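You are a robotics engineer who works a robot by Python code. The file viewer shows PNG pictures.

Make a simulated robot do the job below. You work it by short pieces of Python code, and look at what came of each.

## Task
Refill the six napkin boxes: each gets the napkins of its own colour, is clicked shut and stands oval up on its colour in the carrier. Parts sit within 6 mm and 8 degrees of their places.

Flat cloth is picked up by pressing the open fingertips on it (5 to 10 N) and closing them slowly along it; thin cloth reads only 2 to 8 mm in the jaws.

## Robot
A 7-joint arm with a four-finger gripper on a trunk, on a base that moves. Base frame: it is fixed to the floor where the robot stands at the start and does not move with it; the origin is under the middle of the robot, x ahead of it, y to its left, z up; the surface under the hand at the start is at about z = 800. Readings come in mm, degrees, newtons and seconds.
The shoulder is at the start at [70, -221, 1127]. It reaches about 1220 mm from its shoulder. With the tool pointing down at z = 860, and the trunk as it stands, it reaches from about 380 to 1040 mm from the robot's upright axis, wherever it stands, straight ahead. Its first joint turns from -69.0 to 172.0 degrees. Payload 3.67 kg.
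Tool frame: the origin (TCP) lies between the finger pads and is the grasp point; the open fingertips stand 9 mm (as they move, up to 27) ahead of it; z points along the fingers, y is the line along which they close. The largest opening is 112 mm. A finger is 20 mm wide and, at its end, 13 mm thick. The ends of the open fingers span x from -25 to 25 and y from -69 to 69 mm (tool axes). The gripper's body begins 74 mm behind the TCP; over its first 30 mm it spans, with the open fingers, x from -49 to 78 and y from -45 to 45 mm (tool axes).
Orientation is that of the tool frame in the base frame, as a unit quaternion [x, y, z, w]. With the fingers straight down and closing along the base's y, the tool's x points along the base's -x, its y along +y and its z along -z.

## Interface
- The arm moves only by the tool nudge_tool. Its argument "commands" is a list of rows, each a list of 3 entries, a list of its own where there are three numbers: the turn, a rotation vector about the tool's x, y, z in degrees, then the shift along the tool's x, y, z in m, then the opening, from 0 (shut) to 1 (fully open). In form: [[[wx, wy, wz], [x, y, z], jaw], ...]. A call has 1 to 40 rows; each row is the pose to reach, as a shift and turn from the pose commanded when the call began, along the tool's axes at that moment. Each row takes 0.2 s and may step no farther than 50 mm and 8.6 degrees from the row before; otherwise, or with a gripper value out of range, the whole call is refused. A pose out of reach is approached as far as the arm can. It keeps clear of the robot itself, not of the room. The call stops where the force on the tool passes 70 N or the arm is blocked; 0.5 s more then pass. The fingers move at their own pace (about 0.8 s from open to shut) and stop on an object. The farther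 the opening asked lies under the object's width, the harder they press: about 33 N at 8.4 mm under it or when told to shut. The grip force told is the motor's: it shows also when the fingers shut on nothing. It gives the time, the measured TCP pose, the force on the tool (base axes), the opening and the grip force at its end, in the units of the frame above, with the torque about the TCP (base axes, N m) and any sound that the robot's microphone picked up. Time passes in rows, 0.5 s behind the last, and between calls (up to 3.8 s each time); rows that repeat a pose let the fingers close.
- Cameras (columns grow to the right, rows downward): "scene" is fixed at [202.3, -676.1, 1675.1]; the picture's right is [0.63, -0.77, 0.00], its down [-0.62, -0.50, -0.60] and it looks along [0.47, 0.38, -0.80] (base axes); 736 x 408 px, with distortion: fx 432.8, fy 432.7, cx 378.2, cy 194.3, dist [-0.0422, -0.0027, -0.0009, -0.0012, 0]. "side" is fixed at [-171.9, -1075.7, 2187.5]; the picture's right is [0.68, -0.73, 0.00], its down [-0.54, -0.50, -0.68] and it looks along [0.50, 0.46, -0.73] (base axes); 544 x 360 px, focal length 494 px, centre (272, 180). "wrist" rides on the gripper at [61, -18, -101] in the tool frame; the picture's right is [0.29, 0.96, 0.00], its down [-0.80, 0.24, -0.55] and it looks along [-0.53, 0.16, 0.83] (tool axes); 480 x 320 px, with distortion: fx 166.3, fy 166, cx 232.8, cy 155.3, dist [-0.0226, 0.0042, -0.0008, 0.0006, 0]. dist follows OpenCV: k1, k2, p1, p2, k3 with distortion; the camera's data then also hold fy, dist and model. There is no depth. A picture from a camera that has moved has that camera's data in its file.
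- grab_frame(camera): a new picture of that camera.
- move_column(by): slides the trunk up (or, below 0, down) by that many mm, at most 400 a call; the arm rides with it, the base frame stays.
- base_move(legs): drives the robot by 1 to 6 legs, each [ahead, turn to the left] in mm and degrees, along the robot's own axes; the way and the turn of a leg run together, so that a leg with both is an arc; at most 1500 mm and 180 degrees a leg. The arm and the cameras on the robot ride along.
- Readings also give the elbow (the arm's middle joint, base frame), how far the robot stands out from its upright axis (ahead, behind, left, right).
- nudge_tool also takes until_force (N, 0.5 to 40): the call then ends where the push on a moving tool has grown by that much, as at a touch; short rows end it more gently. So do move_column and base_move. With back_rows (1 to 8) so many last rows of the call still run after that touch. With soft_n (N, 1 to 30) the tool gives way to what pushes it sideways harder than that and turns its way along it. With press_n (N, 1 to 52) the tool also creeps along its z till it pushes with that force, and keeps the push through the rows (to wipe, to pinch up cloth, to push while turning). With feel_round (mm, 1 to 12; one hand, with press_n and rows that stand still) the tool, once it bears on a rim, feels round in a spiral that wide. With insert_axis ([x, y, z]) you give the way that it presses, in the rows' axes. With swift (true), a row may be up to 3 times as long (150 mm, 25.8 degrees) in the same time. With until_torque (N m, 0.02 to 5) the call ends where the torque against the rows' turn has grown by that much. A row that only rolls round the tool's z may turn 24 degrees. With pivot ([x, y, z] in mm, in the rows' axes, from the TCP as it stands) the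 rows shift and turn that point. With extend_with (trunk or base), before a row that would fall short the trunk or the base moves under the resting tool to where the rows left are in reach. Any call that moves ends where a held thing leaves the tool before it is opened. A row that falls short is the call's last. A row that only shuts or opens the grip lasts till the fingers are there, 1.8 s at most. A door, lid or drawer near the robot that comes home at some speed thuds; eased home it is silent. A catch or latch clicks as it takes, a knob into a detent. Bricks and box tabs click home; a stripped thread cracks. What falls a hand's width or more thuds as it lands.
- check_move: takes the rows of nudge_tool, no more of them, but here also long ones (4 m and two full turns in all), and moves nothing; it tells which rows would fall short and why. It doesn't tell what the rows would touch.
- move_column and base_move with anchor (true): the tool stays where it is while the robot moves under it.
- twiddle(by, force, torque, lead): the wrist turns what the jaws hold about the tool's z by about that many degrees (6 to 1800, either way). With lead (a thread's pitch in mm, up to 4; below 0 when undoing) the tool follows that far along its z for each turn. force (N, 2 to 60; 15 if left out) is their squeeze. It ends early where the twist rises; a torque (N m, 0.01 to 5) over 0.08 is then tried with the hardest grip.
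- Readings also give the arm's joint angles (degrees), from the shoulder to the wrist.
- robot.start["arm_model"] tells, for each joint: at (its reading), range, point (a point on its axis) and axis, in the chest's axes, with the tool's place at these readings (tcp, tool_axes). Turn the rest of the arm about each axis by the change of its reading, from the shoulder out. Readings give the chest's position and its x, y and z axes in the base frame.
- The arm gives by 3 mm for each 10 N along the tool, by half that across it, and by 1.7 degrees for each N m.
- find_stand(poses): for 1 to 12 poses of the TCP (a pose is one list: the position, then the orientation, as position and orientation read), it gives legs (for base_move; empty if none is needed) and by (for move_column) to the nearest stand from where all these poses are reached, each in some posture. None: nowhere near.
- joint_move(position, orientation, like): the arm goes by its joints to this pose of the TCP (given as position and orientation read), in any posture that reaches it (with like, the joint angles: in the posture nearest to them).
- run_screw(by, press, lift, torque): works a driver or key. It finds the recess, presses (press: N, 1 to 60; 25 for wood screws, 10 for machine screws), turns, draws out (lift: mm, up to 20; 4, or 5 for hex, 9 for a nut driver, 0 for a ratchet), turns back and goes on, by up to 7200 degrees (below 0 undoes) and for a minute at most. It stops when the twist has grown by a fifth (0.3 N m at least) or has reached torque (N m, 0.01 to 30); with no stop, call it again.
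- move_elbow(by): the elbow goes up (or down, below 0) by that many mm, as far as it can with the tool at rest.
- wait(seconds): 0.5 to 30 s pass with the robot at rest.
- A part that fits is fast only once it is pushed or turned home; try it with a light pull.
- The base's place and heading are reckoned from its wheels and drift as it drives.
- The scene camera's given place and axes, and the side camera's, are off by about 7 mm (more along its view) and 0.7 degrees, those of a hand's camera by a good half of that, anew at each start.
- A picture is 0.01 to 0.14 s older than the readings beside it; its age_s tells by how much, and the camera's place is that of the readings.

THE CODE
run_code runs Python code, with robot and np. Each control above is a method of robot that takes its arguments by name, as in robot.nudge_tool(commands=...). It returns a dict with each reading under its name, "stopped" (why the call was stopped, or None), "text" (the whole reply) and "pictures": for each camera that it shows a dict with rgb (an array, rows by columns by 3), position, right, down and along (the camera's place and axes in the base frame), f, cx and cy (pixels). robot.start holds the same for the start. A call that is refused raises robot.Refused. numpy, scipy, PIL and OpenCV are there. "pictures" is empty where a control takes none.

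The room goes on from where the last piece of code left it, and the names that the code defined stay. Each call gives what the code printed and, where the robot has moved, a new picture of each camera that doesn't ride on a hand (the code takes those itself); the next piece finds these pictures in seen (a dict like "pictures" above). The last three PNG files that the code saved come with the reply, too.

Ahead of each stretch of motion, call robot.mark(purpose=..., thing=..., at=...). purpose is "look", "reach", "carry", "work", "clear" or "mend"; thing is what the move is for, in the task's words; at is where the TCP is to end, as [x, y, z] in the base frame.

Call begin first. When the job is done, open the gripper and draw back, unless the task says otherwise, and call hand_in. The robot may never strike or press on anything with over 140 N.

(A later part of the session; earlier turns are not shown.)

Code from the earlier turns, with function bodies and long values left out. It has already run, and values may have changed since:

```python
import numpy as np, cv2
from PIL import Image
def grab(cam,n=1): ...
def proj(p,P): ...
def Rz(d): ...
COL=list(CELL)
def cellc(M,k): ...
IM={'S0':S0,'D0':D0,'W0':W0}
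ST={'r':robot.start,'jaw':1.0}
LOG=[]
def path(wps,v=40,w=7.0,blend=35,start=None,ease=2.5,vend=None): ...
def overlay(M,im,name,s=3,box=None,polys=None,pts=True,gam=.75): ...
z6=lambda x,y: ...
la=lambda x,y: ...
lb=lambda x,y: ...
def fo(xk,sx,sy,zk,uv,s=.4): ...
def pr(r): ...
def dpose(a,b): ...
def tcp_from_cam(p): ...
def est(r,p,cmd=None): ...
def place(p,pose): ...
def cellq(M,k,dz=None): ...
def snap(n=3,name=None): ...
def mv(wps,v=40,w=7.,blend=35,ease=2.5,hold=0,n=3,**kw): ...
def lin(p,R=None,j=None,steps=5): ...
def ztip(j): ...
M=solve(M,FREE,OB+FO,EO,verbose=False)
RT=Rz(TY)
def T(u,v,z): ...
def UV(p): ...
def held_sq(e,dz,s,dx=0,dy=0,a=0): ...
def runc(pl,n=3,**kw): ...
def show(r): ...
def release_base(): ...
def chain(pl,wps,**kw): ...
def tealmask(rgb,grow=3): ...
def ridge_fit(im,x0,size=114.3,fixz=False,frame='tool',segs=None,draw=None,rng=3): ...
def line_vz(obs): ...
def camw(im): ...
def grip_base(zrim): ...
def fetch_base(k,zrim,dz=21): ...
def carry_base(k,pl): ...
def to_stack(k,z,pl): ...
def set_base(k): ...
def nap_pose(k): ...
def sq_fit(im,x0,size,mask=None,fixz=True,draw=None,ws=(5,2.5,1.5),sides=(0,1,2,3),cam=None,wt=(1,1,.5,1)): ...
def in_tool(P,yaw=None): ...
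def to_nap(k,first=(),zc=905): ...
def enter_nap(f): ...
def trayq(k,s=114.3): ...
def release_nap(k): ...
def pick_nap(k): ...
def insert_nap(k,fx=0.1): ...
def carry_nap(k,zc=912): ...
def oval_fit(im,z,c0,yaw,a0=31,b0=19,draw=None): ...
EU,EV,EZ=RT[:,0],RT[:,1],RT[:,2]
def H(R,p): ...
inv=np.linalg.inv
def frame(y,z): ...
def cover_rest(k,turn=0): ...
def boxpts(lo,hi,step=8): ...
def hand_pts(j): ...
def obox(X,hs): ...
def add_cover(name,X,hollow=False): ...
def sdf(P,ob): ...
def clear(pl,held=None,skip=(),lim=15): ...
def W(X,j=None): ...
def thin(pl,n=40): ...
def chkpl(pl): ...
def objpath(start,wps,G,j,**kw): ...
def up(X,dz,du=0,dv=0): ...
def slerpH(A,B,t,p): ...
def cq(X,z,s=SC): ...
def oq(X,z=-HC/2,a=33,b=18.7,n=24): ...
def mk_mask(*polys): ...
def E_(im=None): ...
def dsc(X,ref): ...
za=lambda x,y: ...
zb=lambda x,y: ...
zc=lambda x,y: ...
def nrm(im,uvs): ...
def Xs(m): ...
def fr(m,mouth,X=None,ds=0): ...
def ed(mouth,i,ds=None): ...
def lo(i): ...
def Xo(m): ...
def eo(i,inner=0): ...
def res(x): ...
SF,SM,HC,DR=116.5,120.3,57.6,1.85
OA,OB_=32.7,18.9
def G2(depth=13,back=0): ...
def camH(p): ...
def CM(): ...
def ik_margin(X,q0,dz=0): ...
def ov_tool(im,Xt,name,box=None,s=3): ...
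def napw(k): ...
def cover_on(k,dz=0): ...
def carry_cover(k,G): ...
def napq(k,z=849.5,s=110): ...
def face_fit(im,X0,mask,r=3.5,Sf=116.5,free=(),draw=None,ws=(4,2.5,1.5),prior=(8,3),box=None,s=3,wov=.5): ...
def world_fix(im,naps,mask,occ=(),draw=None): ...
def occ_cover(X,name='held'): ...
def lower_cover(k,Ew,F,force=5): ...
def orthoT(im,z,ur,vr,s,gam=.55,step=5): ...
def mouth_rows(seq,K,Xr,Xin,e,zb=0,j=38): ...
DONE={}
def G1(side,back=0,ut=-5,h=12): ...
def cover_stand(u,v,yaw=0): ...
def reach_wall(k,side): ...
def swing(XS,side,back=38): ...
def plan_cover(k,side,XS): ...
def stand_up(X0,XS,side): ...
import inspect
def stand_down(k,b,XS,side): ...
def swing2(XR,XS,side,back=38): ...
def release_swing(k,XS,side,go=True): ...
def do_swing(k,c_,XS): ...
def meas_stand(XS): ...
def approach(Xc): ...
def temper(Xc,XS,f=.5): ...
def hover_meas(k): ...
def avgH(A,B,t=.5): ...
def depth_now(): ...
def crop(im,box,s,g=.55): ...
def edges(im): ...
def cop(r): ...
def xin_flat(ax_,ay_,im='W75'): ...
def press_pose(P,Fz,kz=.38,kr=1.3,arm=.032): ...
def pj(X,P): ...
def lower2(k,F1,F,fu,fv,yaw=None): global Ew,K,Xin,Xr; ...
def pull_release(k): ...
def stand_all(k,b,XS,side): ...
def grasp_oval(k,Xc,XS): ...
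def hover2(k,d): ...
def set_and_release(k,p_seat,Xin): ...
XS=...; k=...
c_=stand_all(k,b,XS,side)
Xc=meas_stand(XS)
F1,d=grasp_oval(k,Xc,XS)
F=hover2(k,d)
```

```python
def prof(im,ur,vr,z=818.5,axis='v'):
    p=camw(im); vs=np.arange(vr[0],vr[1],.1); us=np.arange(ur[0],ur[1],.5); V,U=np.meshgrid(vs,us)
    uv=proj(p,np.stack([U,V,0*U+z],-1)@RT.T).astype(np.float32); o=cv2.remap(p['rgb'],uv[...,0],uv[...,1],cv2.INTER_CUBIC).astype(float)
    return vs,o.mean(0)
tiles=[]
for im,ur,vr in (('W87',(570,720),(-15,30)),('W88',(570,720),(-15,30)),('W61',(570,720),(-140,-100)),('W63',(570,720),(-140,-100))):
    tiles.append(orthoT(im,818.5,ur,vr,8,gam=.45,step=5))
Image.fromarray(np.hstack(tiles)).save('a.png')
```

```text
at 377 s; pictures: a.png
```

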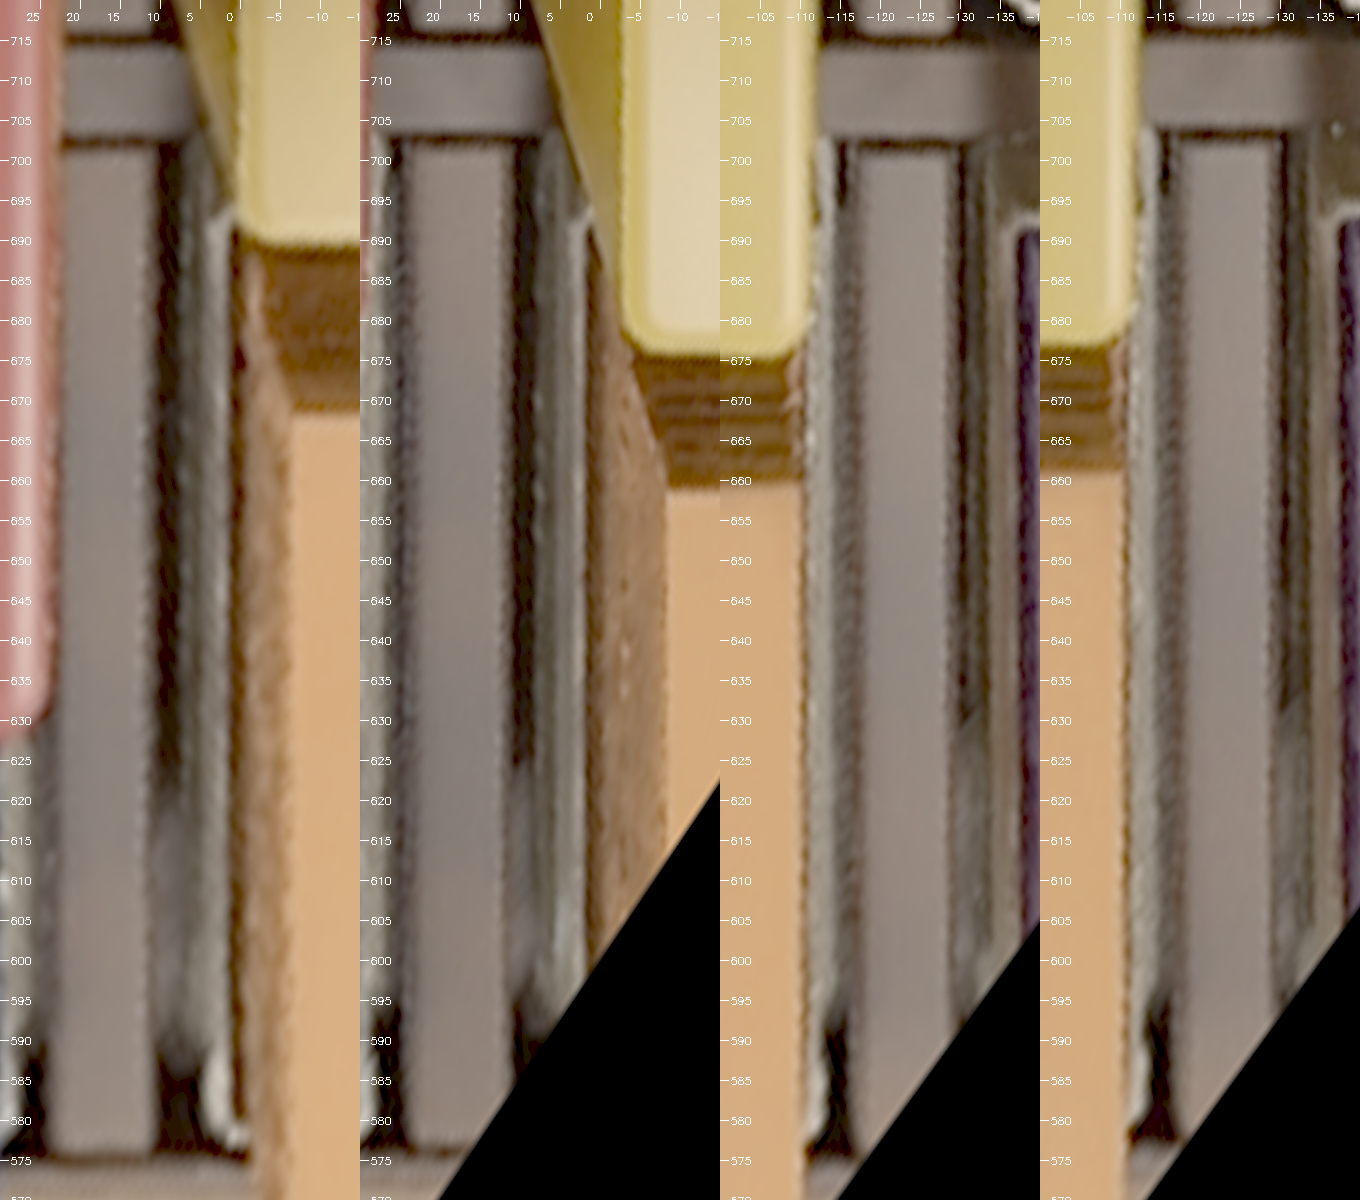

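```python
r=lower2(k,F1,F,.0,-1.6)
```

```text
in hand [-0.1  0.3  0.3] [ 0.43  0.41 -0.04] now (array([  1. ,  -1.6, -41.2]), array([0.4, 0.2, 0. ])) target off cell [ 0.1 -1.8]
every row is in reach
t 381.3 p [663.7, -127.4, 883.9] z [0.034, 0.001, -0.999] yaw 83.7 F [0.4, 0.5, -0.1] T [-0.01, 0.0, -0.03] w 45.9 g 31.1 stop: stopped in row 19: the force on the tool changed by as much as was ask
    {'heard': 'snap'}
    W102 est [ 663.6 -127.2  884.6] est-cmd [ 0.07  1.15  0.66 -0.11  0.2  -0.06]
snap stopped in row 19: the force on the tool changed by as much as was asked; the commanded pose now lies on the row's line, as far along as the tool got (array([ 0. ,  0. , 10.8]), array([ 0., -0., -0.])) mouth [ 628.8 -123.2  811.1]
at 381 s; pictures: scene, side
```

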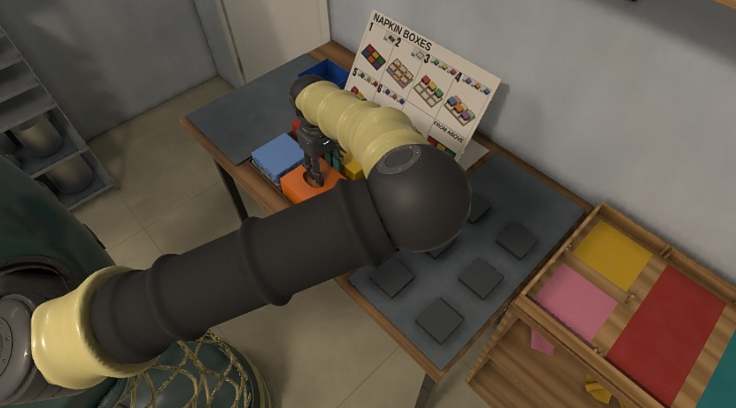

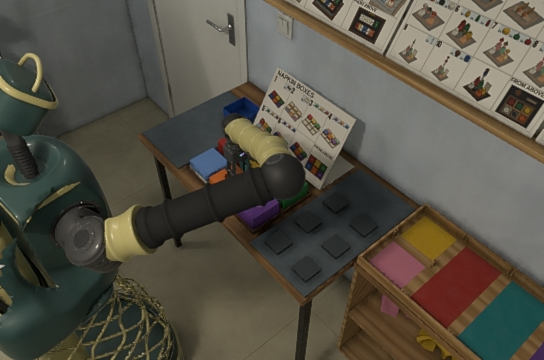

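```python
if pull_release(k):
    k='blue'; side=1; XS=cover_stand(636,227)
    X0,a,b,c_=plan_cover(k,side,XS)
    print([np.round(UV(q[0])).tolist() for q in a[::2]])
    add_cover('c_'+k,cover_rest(k),True); print(clear(a,lim=50)); add_cover('c_'+k,None)
    print(clear(b,inv(G1(side)),lim=40))
```

```text
t 383.2 p [661.8, -128.0, 889.7] z [0.036, 0.002, -0.999] yaw 83.7 F [-0.2, 0.6, -1.4] T [0.02, -0.08, 0.03] w 45.9 g 31.8 stop: 
    {'mean force': [0.26, -0.07, -1.89]}
holds [0.26, -0.07, -1.89]
t 384.1 p [662.2, -128.3, 884.2] z [0.036, 0.002, -0.999] yaw 83.7 F [0.9, 0.1, -2.9] T [-0.03, -0.05, 0.0] w 45.9 g 31.0 stop: 
    W103 est [ 663.  -128.1  884.2] est-cmd [-0.55  0.23  0.73 -0.08  0.08 -0.09]
box at [ 628.5 -124.   839.4] off its cell [ 0.3 -0.3]
t 385.7 p [661.3, -127.6, 906.2] z [0.036, 0.002, -0.999] yaw 83.7 F [0.3, 0.0, 0.1] T [0.01, 0.04, 0.04] w 52.2 g 0.1 stop: 
[None, None]
reach 21 {('hand', 'c_blue1'): (6.4, 16.5), ('hand', 'c_blue2'): (7.2, 17.0)}
stand 19 {('cover', 'table'): (-0.6, 20.0), ('cover', 'carrier'): (11.0, 20.0)}
swing 29 {('hand', 'c_blue1'): (6.3, 3.0), ('hand', 'c_blue2'): (2.2, 0.0)}
every row is in reach
[[675.0, -50.0, 915.0], [693.0, -13.0, 940.0], [720.0, 42.0, 941.0], [746.0, 97.0, 941.0], [773.0, 151.0, 942.0], [799.0, 206.0, 943.0], [826.0, 261.0, 943.0], [855.0, 300.0, 925.0], [888.0, 300.0, 879.0], [893.0, 300.0, 872.0], [893.0, 300.0, 872.0]]
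{('hand', 'box_yellow'): (23.9, 0.0), ('hand', 'box_orange'): (19.8, 0.0), ('hand', 'box_red'): (35.4, 7.5), ('hand', 'c_blue1'): (6.4, 16.5), ('hand', 'c_blue2'): (-0.8, 18.5), ('hand', 'table'): (28.8, 17.0), ('hand', 'c_blue0'): (44.0, 17.0)}
{('hand', 'table'): (39.4, 0.0), ('cover', 'box_red'): (33.1, 11.0), ('cover', 'table'): (8.4, 18.0), ('cover', 'carrier'): (11.0, 18.0), ('cover', 'card'): (25.4, 0.0), ('cover', 'box_blue'): (25.9, 16.0)}
at 386 s; pictures: scene, side
```

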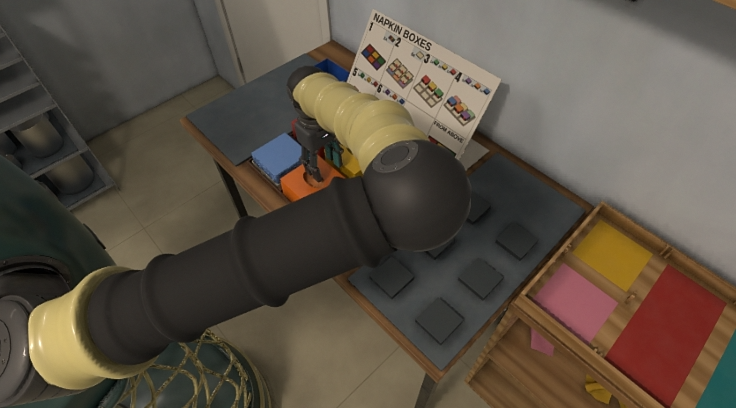

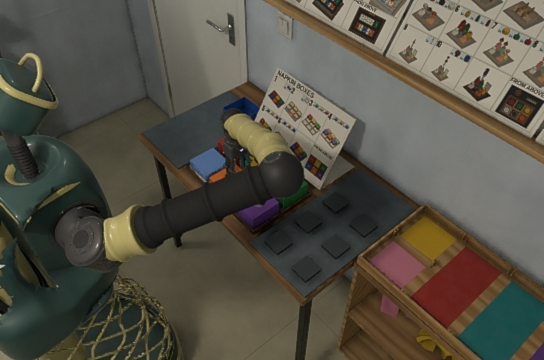

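```python
robot.mark(purpose='reach',thing=k+' cover',at=a[-1][0].tolist())
r=runc(a,n=3)
ov_tool(ST['im'],inv(G1(side)),'a.png',s=2)
print(r['joint angles'],chkpl(b))
```

```text
t 390.8 p [920.2, 201.6, 873.8] z [0.639, -0.074, -0.766] yaw -4.7 F [0.5, -0.3, -0.3] T [-0.01, 0.0, -0.01] w 1.8 g 28.4 stop: 
    {'mean force': [0.11, 0.21, 0.11]}
    W104 est [919.9 201.3 873.4] est-cmd [-1.14  1.32  1.16  0.26 -0.04  0.14]
[108.3, -3.7, 53.7, 75.5, -106.1, -56.9, 94.4] every row is in reach
at 391 s; pictures: scene, side, a.png
```

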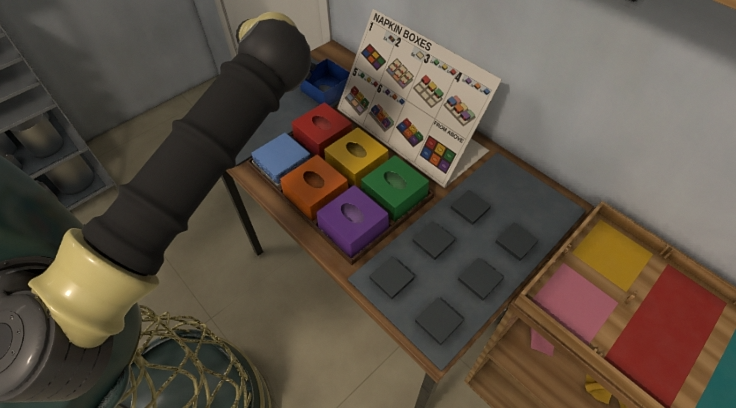

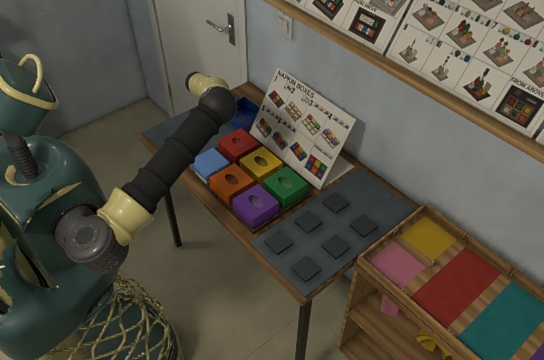

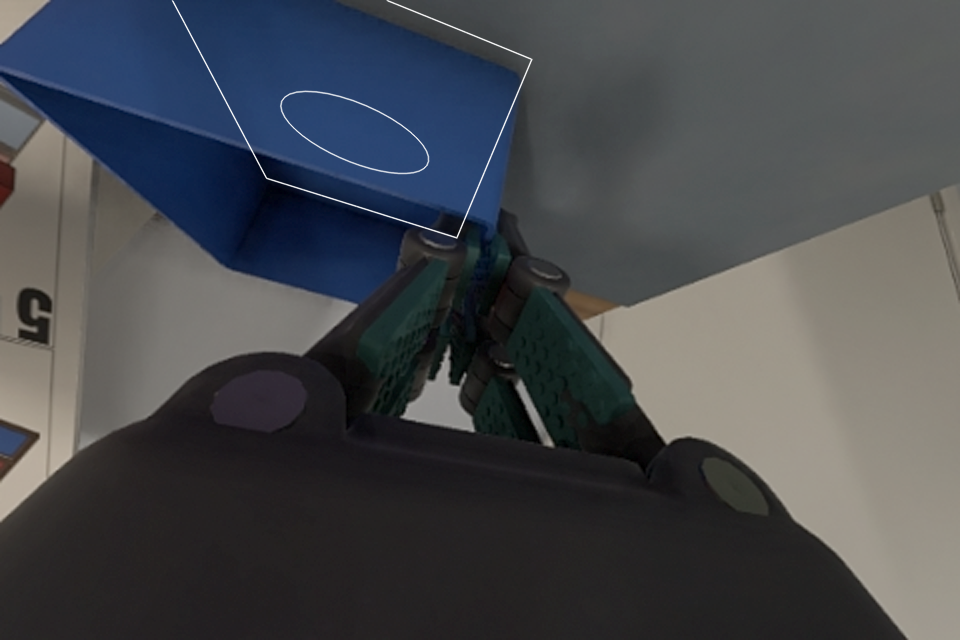

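```python
b=stand_up(X0,up(XS,1.5),side)
c_=stand_all(k,b,XS,side)
```

```text
t 395.0 p [698.1, 211.3, 900.9] z [-0.741, 0.06, -0.668] yaw -4.6 F [0.6, 0.4, -0.8] T [0.05, -0.03, -0.04] w 1.8 g 28.8 stop: 
t 396.4 p [696.9, 210.3, 896.2] z [-0.744, 0.059, -0.665] yaw -4.6 F [0.8, 0.2, -1.3] T [0.0, -0.03, -0.01] w 1.8 g 28.6 stop: stopped in row 4: the force on the tool changed by as much as was aske
    W105 est [696.6 211.  896. ] est-cmd [-3.04  0.15 -0.39 -0.02  0.17 -0.2 ]
stopped in row 4: the force on the tool changed by as much as was asked; the commanded pose now lies on the row's line, as far along as the tool got moved [ 0.   0.  -3.5]
dz 7.0 29 {('hand', 'c_blue1'): (1.3, 0.5), ('hand', 'c_blue2'): (2.2, 0.0)}
every row is in reach
at 396 s; pictures: scene, side, a.png
```

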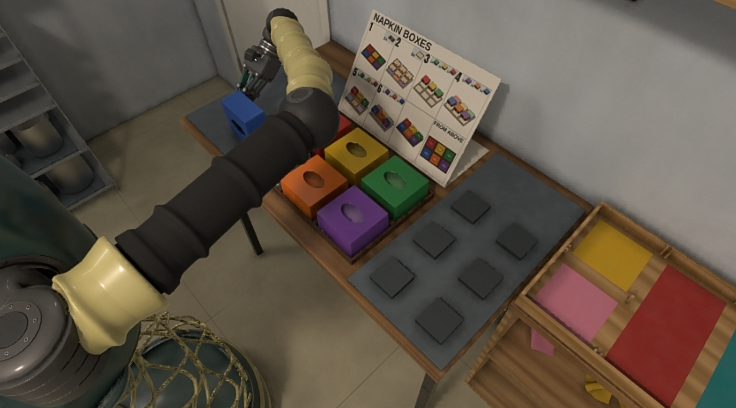

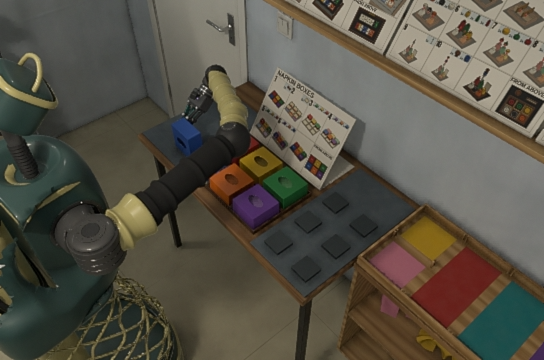

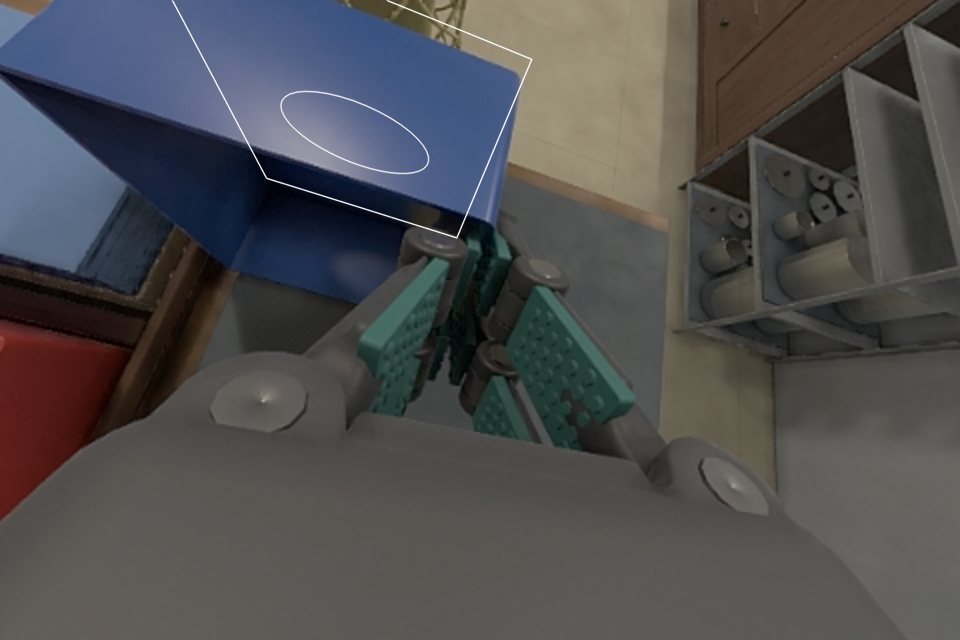

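```python
c_=swing2(up(XS,6.0),up(XS,.5),side)
r=do_swing(k,c_,XS)
Xc=meas_stand(XS)
```

```text
t 398.3 p [724.1, 209.2, 918.2] z [-0.746, 0.055, -0.663] yaw -4.3 F [-0.8, -0.2, 0.2] T [-0.02, -0.03, -0.02] w 13.8 g 0.1 stop: 
t 404.2 p [571.9, 165.7, 897.5] z [0.994, -0.109, 0.009] yaw -99.5 F [0.1, -0.3, 0.2] T [0.0, -0.01, 0.03] w 58.0 g 0.0 stop: 
    W106 est [573.2 165.  898.1] est-cmd [-0.92  0.05  0.44 -0.03  0.11  0.06]
shift [-1.6  0.1 -1. ] turn [-0.2  1.4 -0.3] 0.56 [40, 25, 19, 38, 53]
centre uvz [635.  227.2 867.2]
at 404 s; pictures: scene, side, a.png
```

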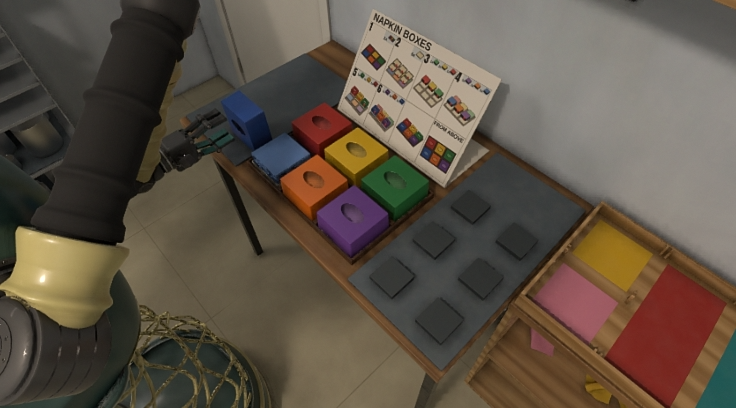

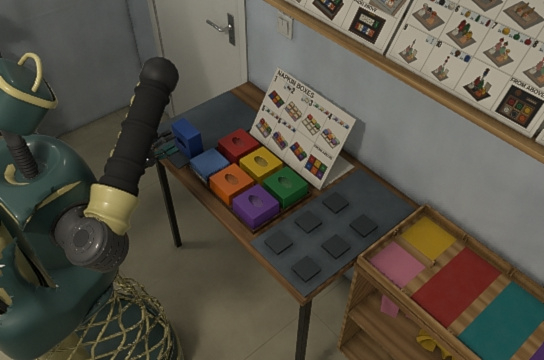

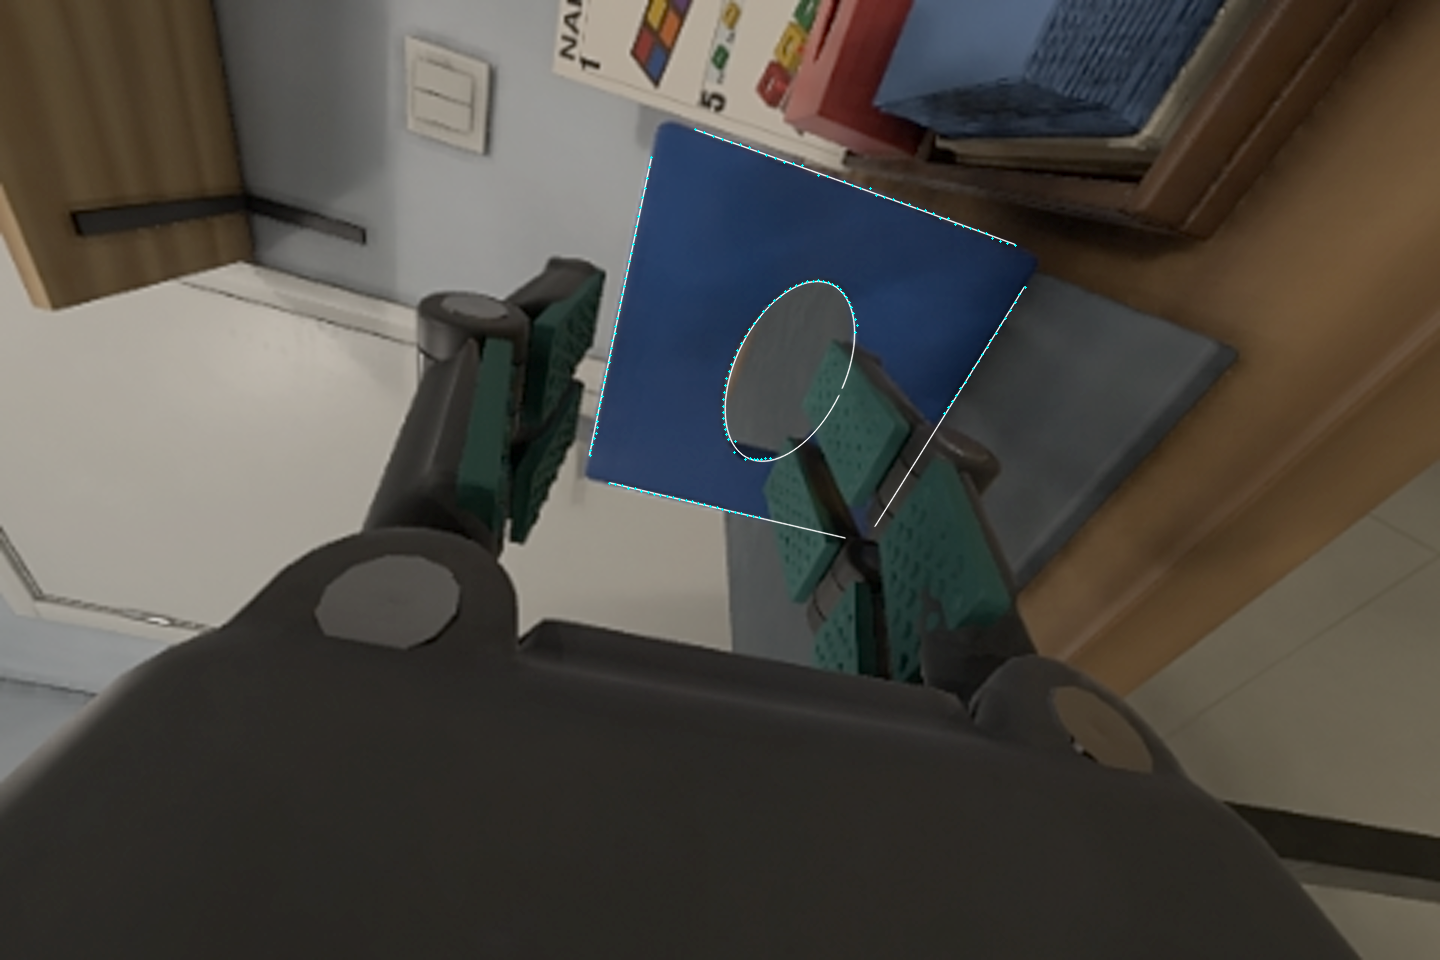

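```python
F1,d=grasp_oval(k,Xc,XS)
print(clear(d,inv(G2()),lim=30))
print('seated',clear([W(cover_on(k,20)@G2(),46),W(cover_on(k,2)@G2(),46),W(cover_on(k,2)@G2(),52.5)],lim=30))
print([np.round(UV(q[0])).tolist() for q in d])
```

```text
every row is in reach
t 407.3 p [609.4, 161.3, 901.4] z [0.992, -0.11, 0.054] yaw -97.4 F [0.0, -0.2, 5.2] T [-0.03, -0.07, -0.01] w 45.8 g 31.6 stop: 
    {'mean force': [-1.15, 0.06, 4.83]}
    W107 est [610.6 161.1 902.4] est-cmd [-1.33  0.16  1.31  0.03 -0.17 -0.05]
45.8 31.6 [0.0, -0.2, 5.2]
shift [0.2 0.  0. ] turn [ 0.1  0.3 -0.1] 0.65 [9, 20, 23, 36, 21]
17 {('cover', 'table'): (10.5, 0.0), ('cover', 'carrier'): (11.0, 0.0), ('cover', 'box_blue'): (12.5, 16.0)} every row is in reach
{('cover', 'box_blue'): (12.5, 16.0), ('cover', 'table'): (10.5, 0.0), ('cover', 'carrier'): (11.0, 0.0), ('cover', 'box_red'): (18.7, 16.0), ('cover', 'box_orange'): (19.6, 16.0), ('cover', 'box_yellow'): (27.2, 16.0)}
seated {('hand', 'box_red'): (3.9, 2.0), ('hand', 'box_blue'): (6.7, 1.0)}
[[591.0, 227.0, 911.0], [593.0, 227.0, 930.0], [597.0, 225.0, 952.0], [603.0, 222.0, 974.0], [609.0, 220.0, 994.0], [615.0, 213.0, 1005.0], [622.0, 202.0, 1009.0], [629.0, 191.0, 1012.0], [636.0, 181.0, 1014.0], [643.0, 170.0, 1015.0], [651.0, 159.0, 1016.0], [657.0, 146.0, 1012.0], [664.0, 128.0, 998.0], [671.0, 108.0, 982.0], [674.0, 94.0, 961.0], [674.0, 88.0, 943.0], [674.0, 86.0, 936.0]]
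at 407 s; pictures: scene, side, a.png
```

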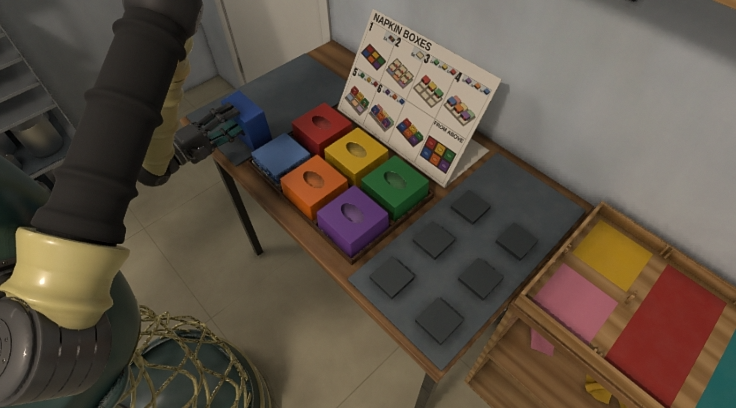

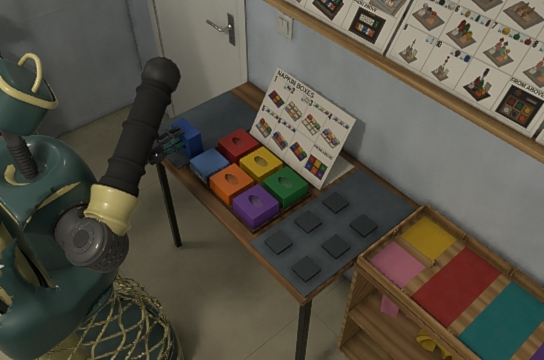

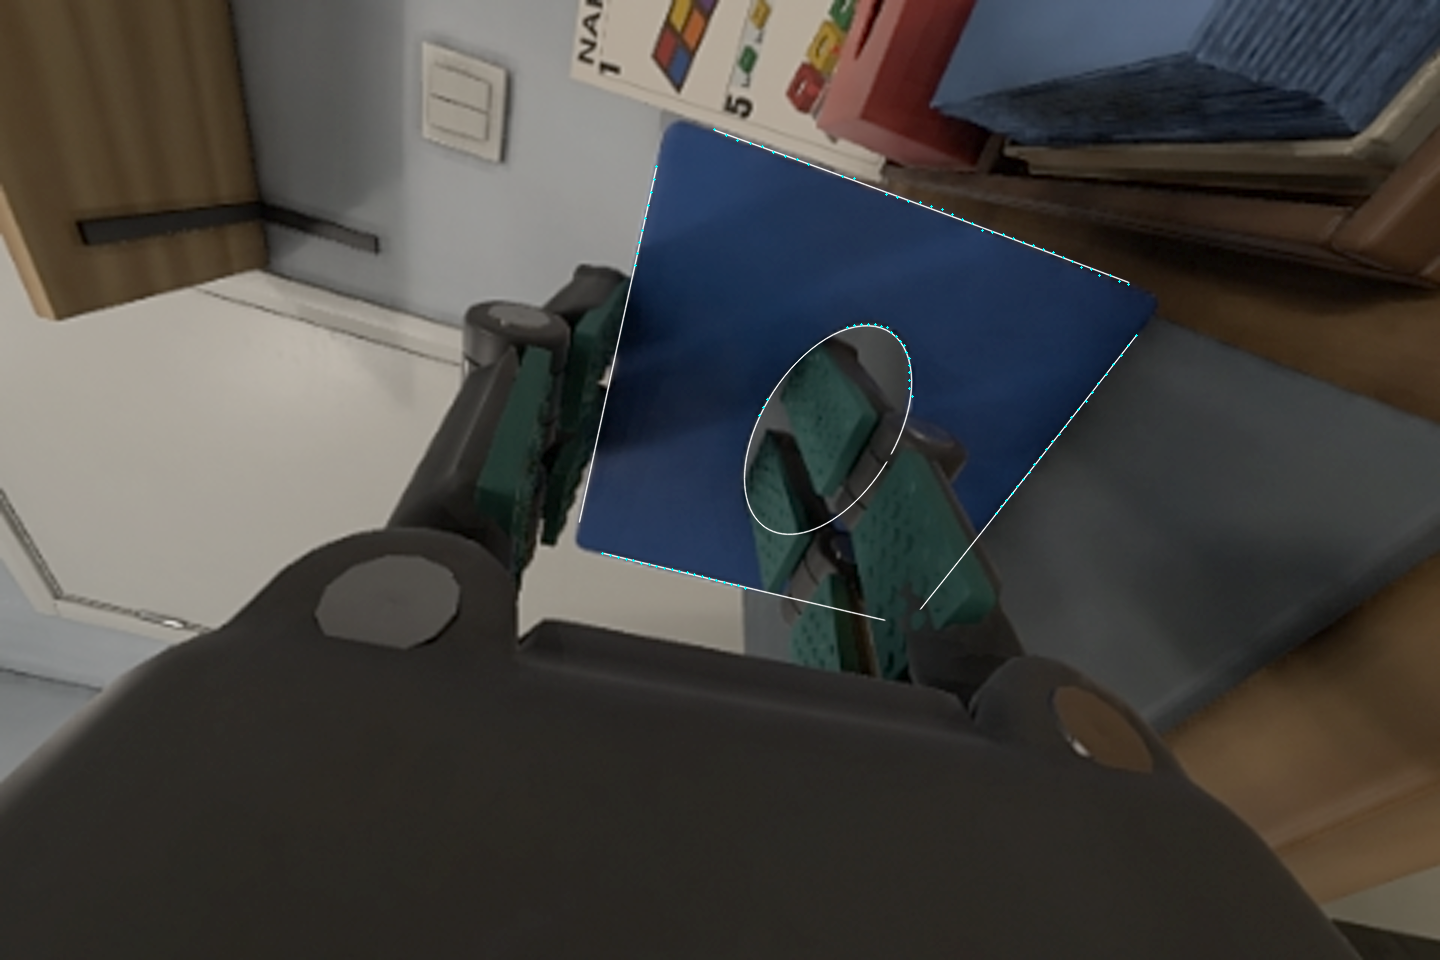

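```python
F=hover2(k,d)
```

```text
t 411.2 p [678.5, 11.5, 933.4] z [0.031, -0.004, -1.0] yaw 83.8 F [-0.3, 0.5, -0.7] T [-0.01, -0.02, -0.01] w 45.8 g 31.4 stop: 
    W108 est [678.3  11.7 933.7] est-cmd [-1.04  0.71 -2.01 -0.14  0.01  0.15]
in hand shift [-0.3  0.1 -0.8] turn [ 0.4 -0.5  0.7] 0.92 [9, 21, 22, 40, 22]
cell 638.0 86.0 walls u 574.5 701.5 v 22.5
at 411 s; pictures: scene, side, a.png, b.png
```

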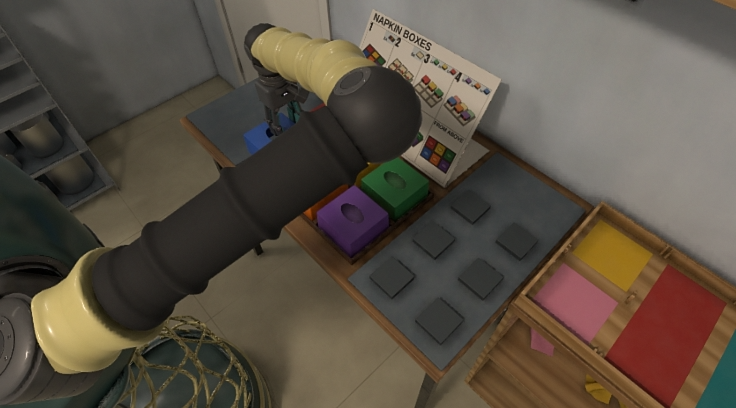

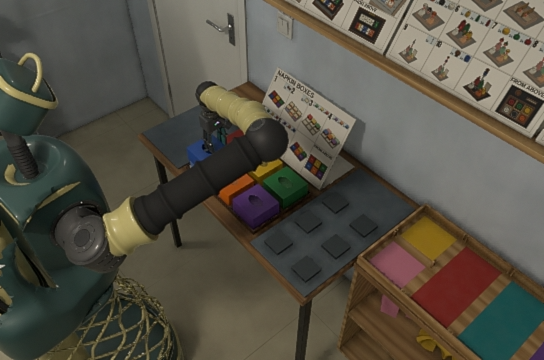

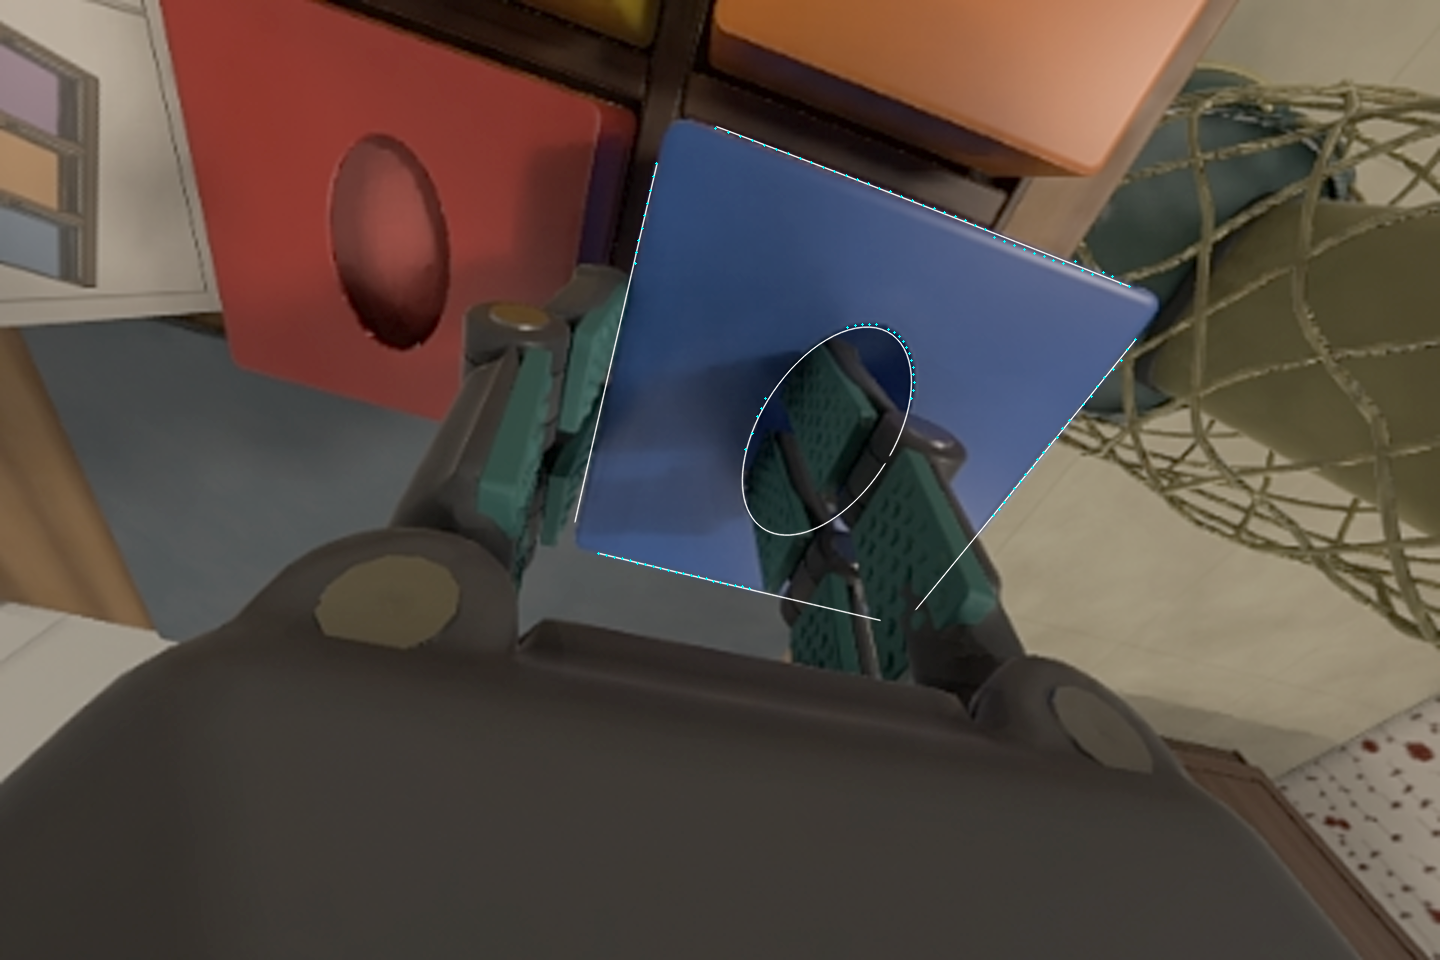

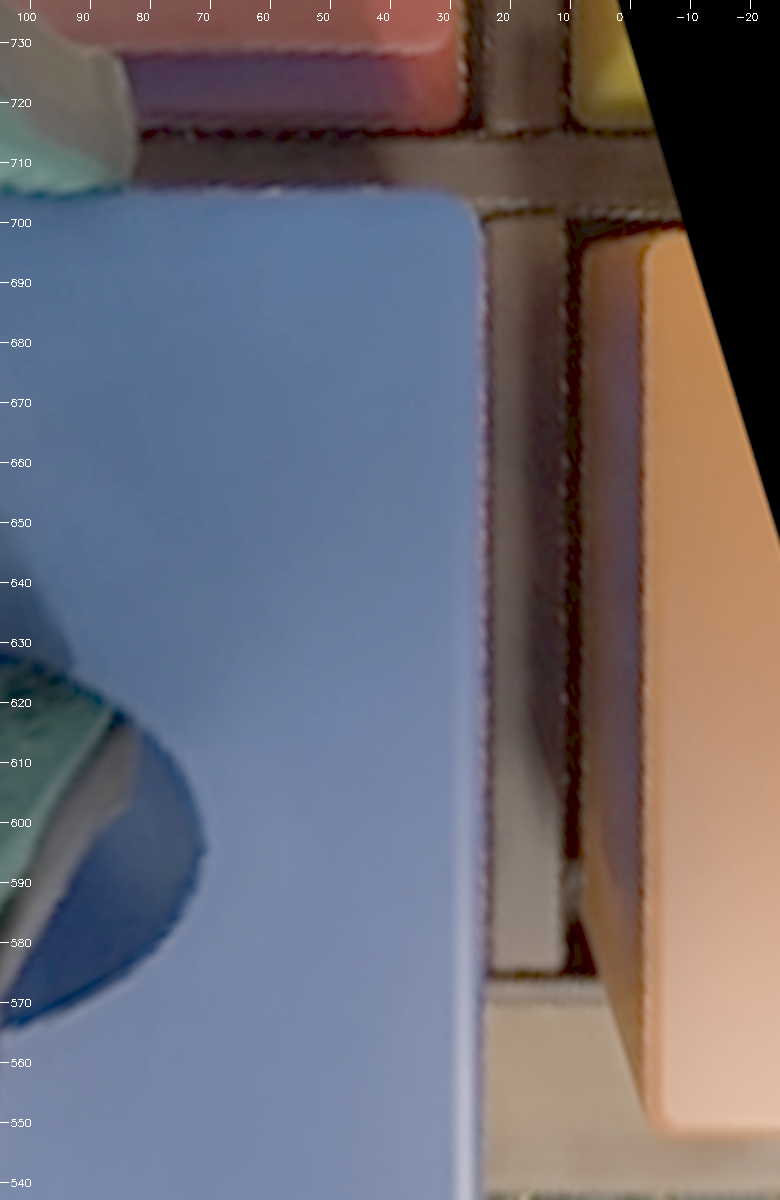

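```python
r=lower2(k,F1,F,-.3,-1.4)
```

```text
in hand [-0.   0.  -0.4] [ 0.24 -0.11 -0.07] now (array([  1.3,  -1.3, -39.8]), array([ 0.4, -0.1, -0.2])) target off cell [ 1.2 -0.6]
every row is in reach
t 415.9 p [679.3, 10.8, 883.9] z [0.03, 0.003, -1.0] yaw 83.5 F [0.6, -0.2, -1.5] T [-0.01, -0.03, 0.01] w 45.8 g 30.8 stop: stopped in row 19: the force on the tool changed by as much as was ask
    {'heard': 'snap'}
    W109 est [679.2  10.7 884. ] est-cmd [-1.6  -0.93 -0.33 -0.1   0.05 -0.03]
snap stopped in row 19: the force on the tool changed by as much as was asked; the commanded pose now lies on the row's line, as far along as the tool got (array([ 0. ,  0. , 11.5]), array([ 0., -0., -0.])) mouth [644.6  14.8 811.3]
at 416 s; pictures: scene, side
```

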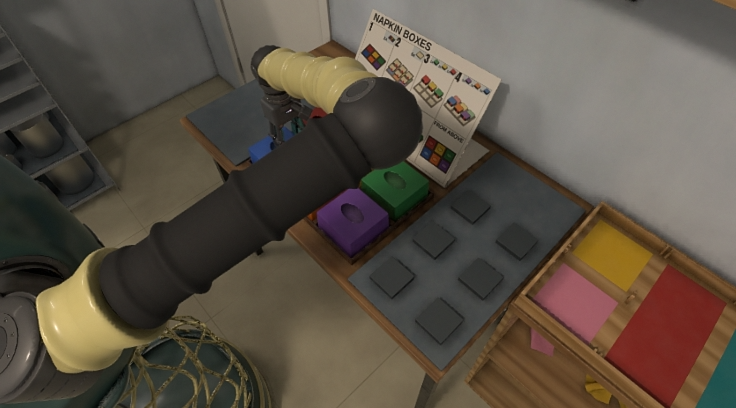

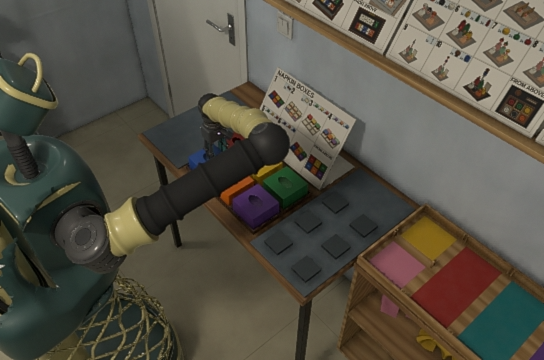

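```python
if pull_release(k):
    C=CM(); p=C[:3,3]; pe=np.array([560.,190,1040])
    pl=path([W(H(C[:3,:3],p+[-3,4,45]),70),W(H(Rz(-12)@C[:3,:3],pe),112)],start=W(C,52.5),v=35,w=7,blend=25,ease=2.8)
    t=chkpl(pl); print(len(pl),t,clear(pl))
    if 'every row' in t:
        robot.mark(purpose='clear',thing='napkin boxes',at=pe.tolist())
        r=runc(pl,n=4); print(r.get('heard'))
        Image.fromarray(IM[ST['im']]['rgb']).resize((960,640)).save('a.png')
```

```text
t 417.1 p [680.3, 13.1, 888.4] z [0.03, 0.003, -1.0] yaw 83.5 F [-0.5, 0.2, -1.5] T [0.0, -0.06, 0.02] w 45.8 g 31.7 stop: 
    {'mean force': [-0.16, -0.06, -1.68]}
holds [-0.16, -0.06, -1.68]
t 418.1 p [679.3, 12.5, 884.2] z [0.028, 0.001, -1.0] yaw 83.5 F [1.7, -1.5, 0.9] T [-0.01, -0.03, 0.03] w 45.8 g 31.2 stop: 
    W110 est [679.6  11.8 883.8] est-cmd [-1.26  0.14 -0.06 -0.1   0.14 -0.02]
box at [644.9  15.8 839.9] off its cell [1.4 0.4]
t 419.8 p [678.0, 12.5, 905.2] z [0.029, 0.004, -1.0] yaw 83.5 F [0.4, -1.2, 1.2] T [0.02, 0.01, -0.02] w 52.8 g 0.1 stop: 
[None, None]
11 every row is in reach {}
t 422.3 p [558.4, 189.6, 1038.3] z [0.032, -0.007, -0.999] yaw 71.6 F [0.0, 1.1, 0.3] T [0.01, -0.01, 0.01] w 110.8 g 0.0 stop: 
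    W111 est [ 558.8  189.7 1038. ] est-cmd [-1.24 -0.3  -1.97 -0.16 -0.16  0.14]
None
at 422 s; pictures: scene, side, a.png
```

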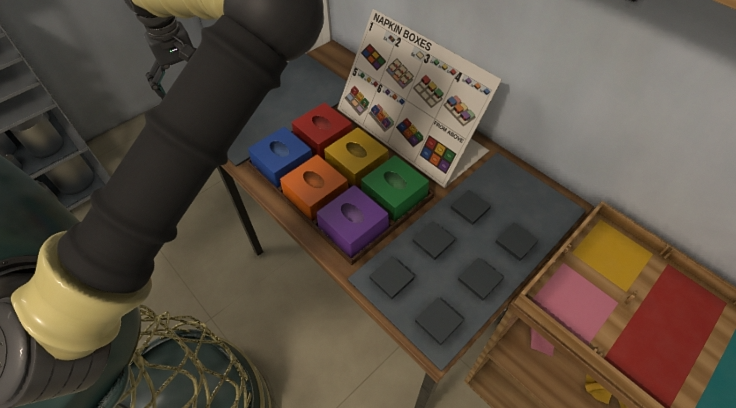

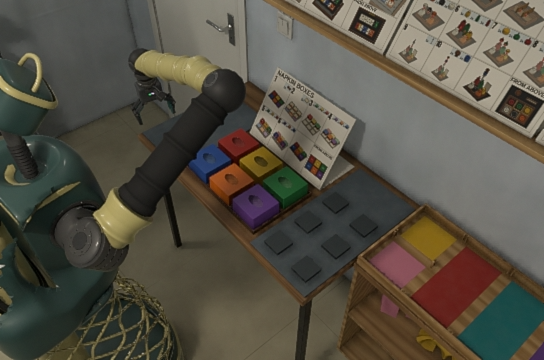

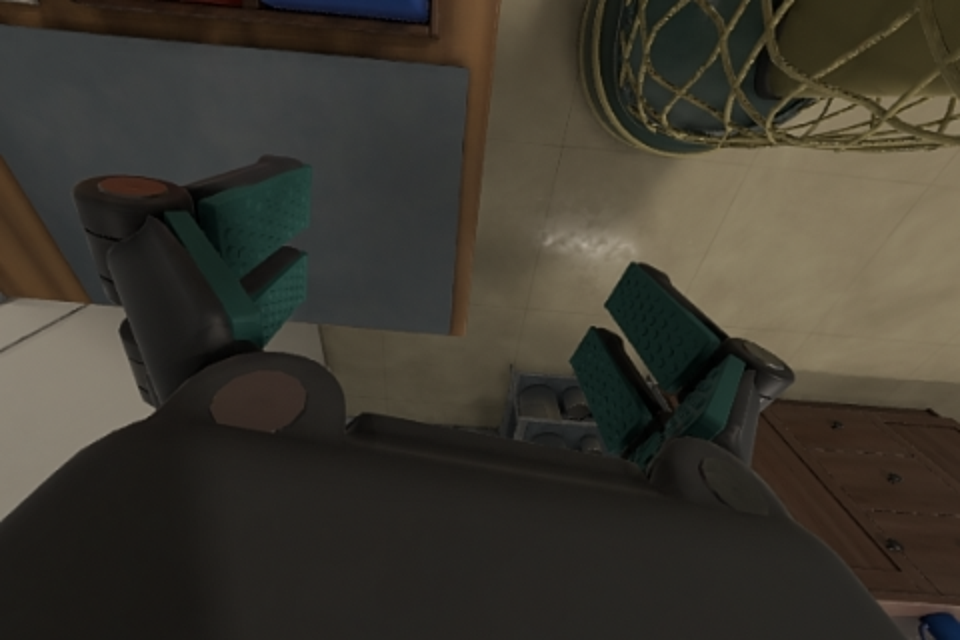

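```python
print([(L['t'],L['heard']) for L in LOG if L.get('heard')])
print({c:((DONE[c][:3,3]-cellc(M,c))[:2].round(1).tolist(), round(float(DONE[c][2,3]),1)) for c in DONE})
print('max force read',max(np.linalg.norm(L['force']) for L in LOG).round(1))
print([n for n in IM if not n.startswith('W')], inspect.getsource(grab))
g=grab('scene',8)
sn=[n for n in IM if n.startswith('S')][0]
keep=IM[sn]['rgb']; old=keep.copy(); IM[sn]['rgb']=g['rgb']
polys=[]
for c in COL:
    p_=cellc(M,c); X=H(frame(EV,[0,0,-1]),[p_[0],p_[1],868.-HC/2]); polys+=[cq(X,-HC/2,SF),oq(X,-HC/2,OA,OB_,40)]
overlay(M,sn,'a.png',6,(235,90,445,270),polys,pts=False); IM[sn]['rgb']=keep
s0=robot.start['pictures']['scene']['rgb']
Image.fromarray(np.vstack([s0,g['rgb'].astype(np.uint8)])).resize((1104,1224)).save('b.png')
```

```text
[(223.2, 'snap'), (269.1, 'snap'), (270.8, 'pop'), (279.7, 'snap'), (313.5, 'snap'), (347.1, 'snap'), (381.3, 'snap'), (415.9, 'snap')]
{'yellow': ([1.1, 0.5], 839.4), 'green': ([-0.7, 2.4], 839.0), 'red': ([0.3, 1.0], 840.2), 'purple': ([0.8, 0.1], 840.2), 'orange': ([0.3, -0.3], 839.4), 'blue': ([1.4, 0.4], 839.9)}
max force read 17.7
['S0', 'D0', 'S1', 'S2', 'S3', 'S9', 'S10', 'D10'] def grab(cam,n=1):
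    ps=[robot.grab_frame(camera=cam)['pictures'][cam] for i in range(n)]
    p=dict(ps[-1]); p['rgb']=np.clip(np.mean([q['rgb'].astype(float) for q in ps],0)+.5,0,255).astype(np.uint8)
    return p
at 422 s; pictures: a.png, b.png
```

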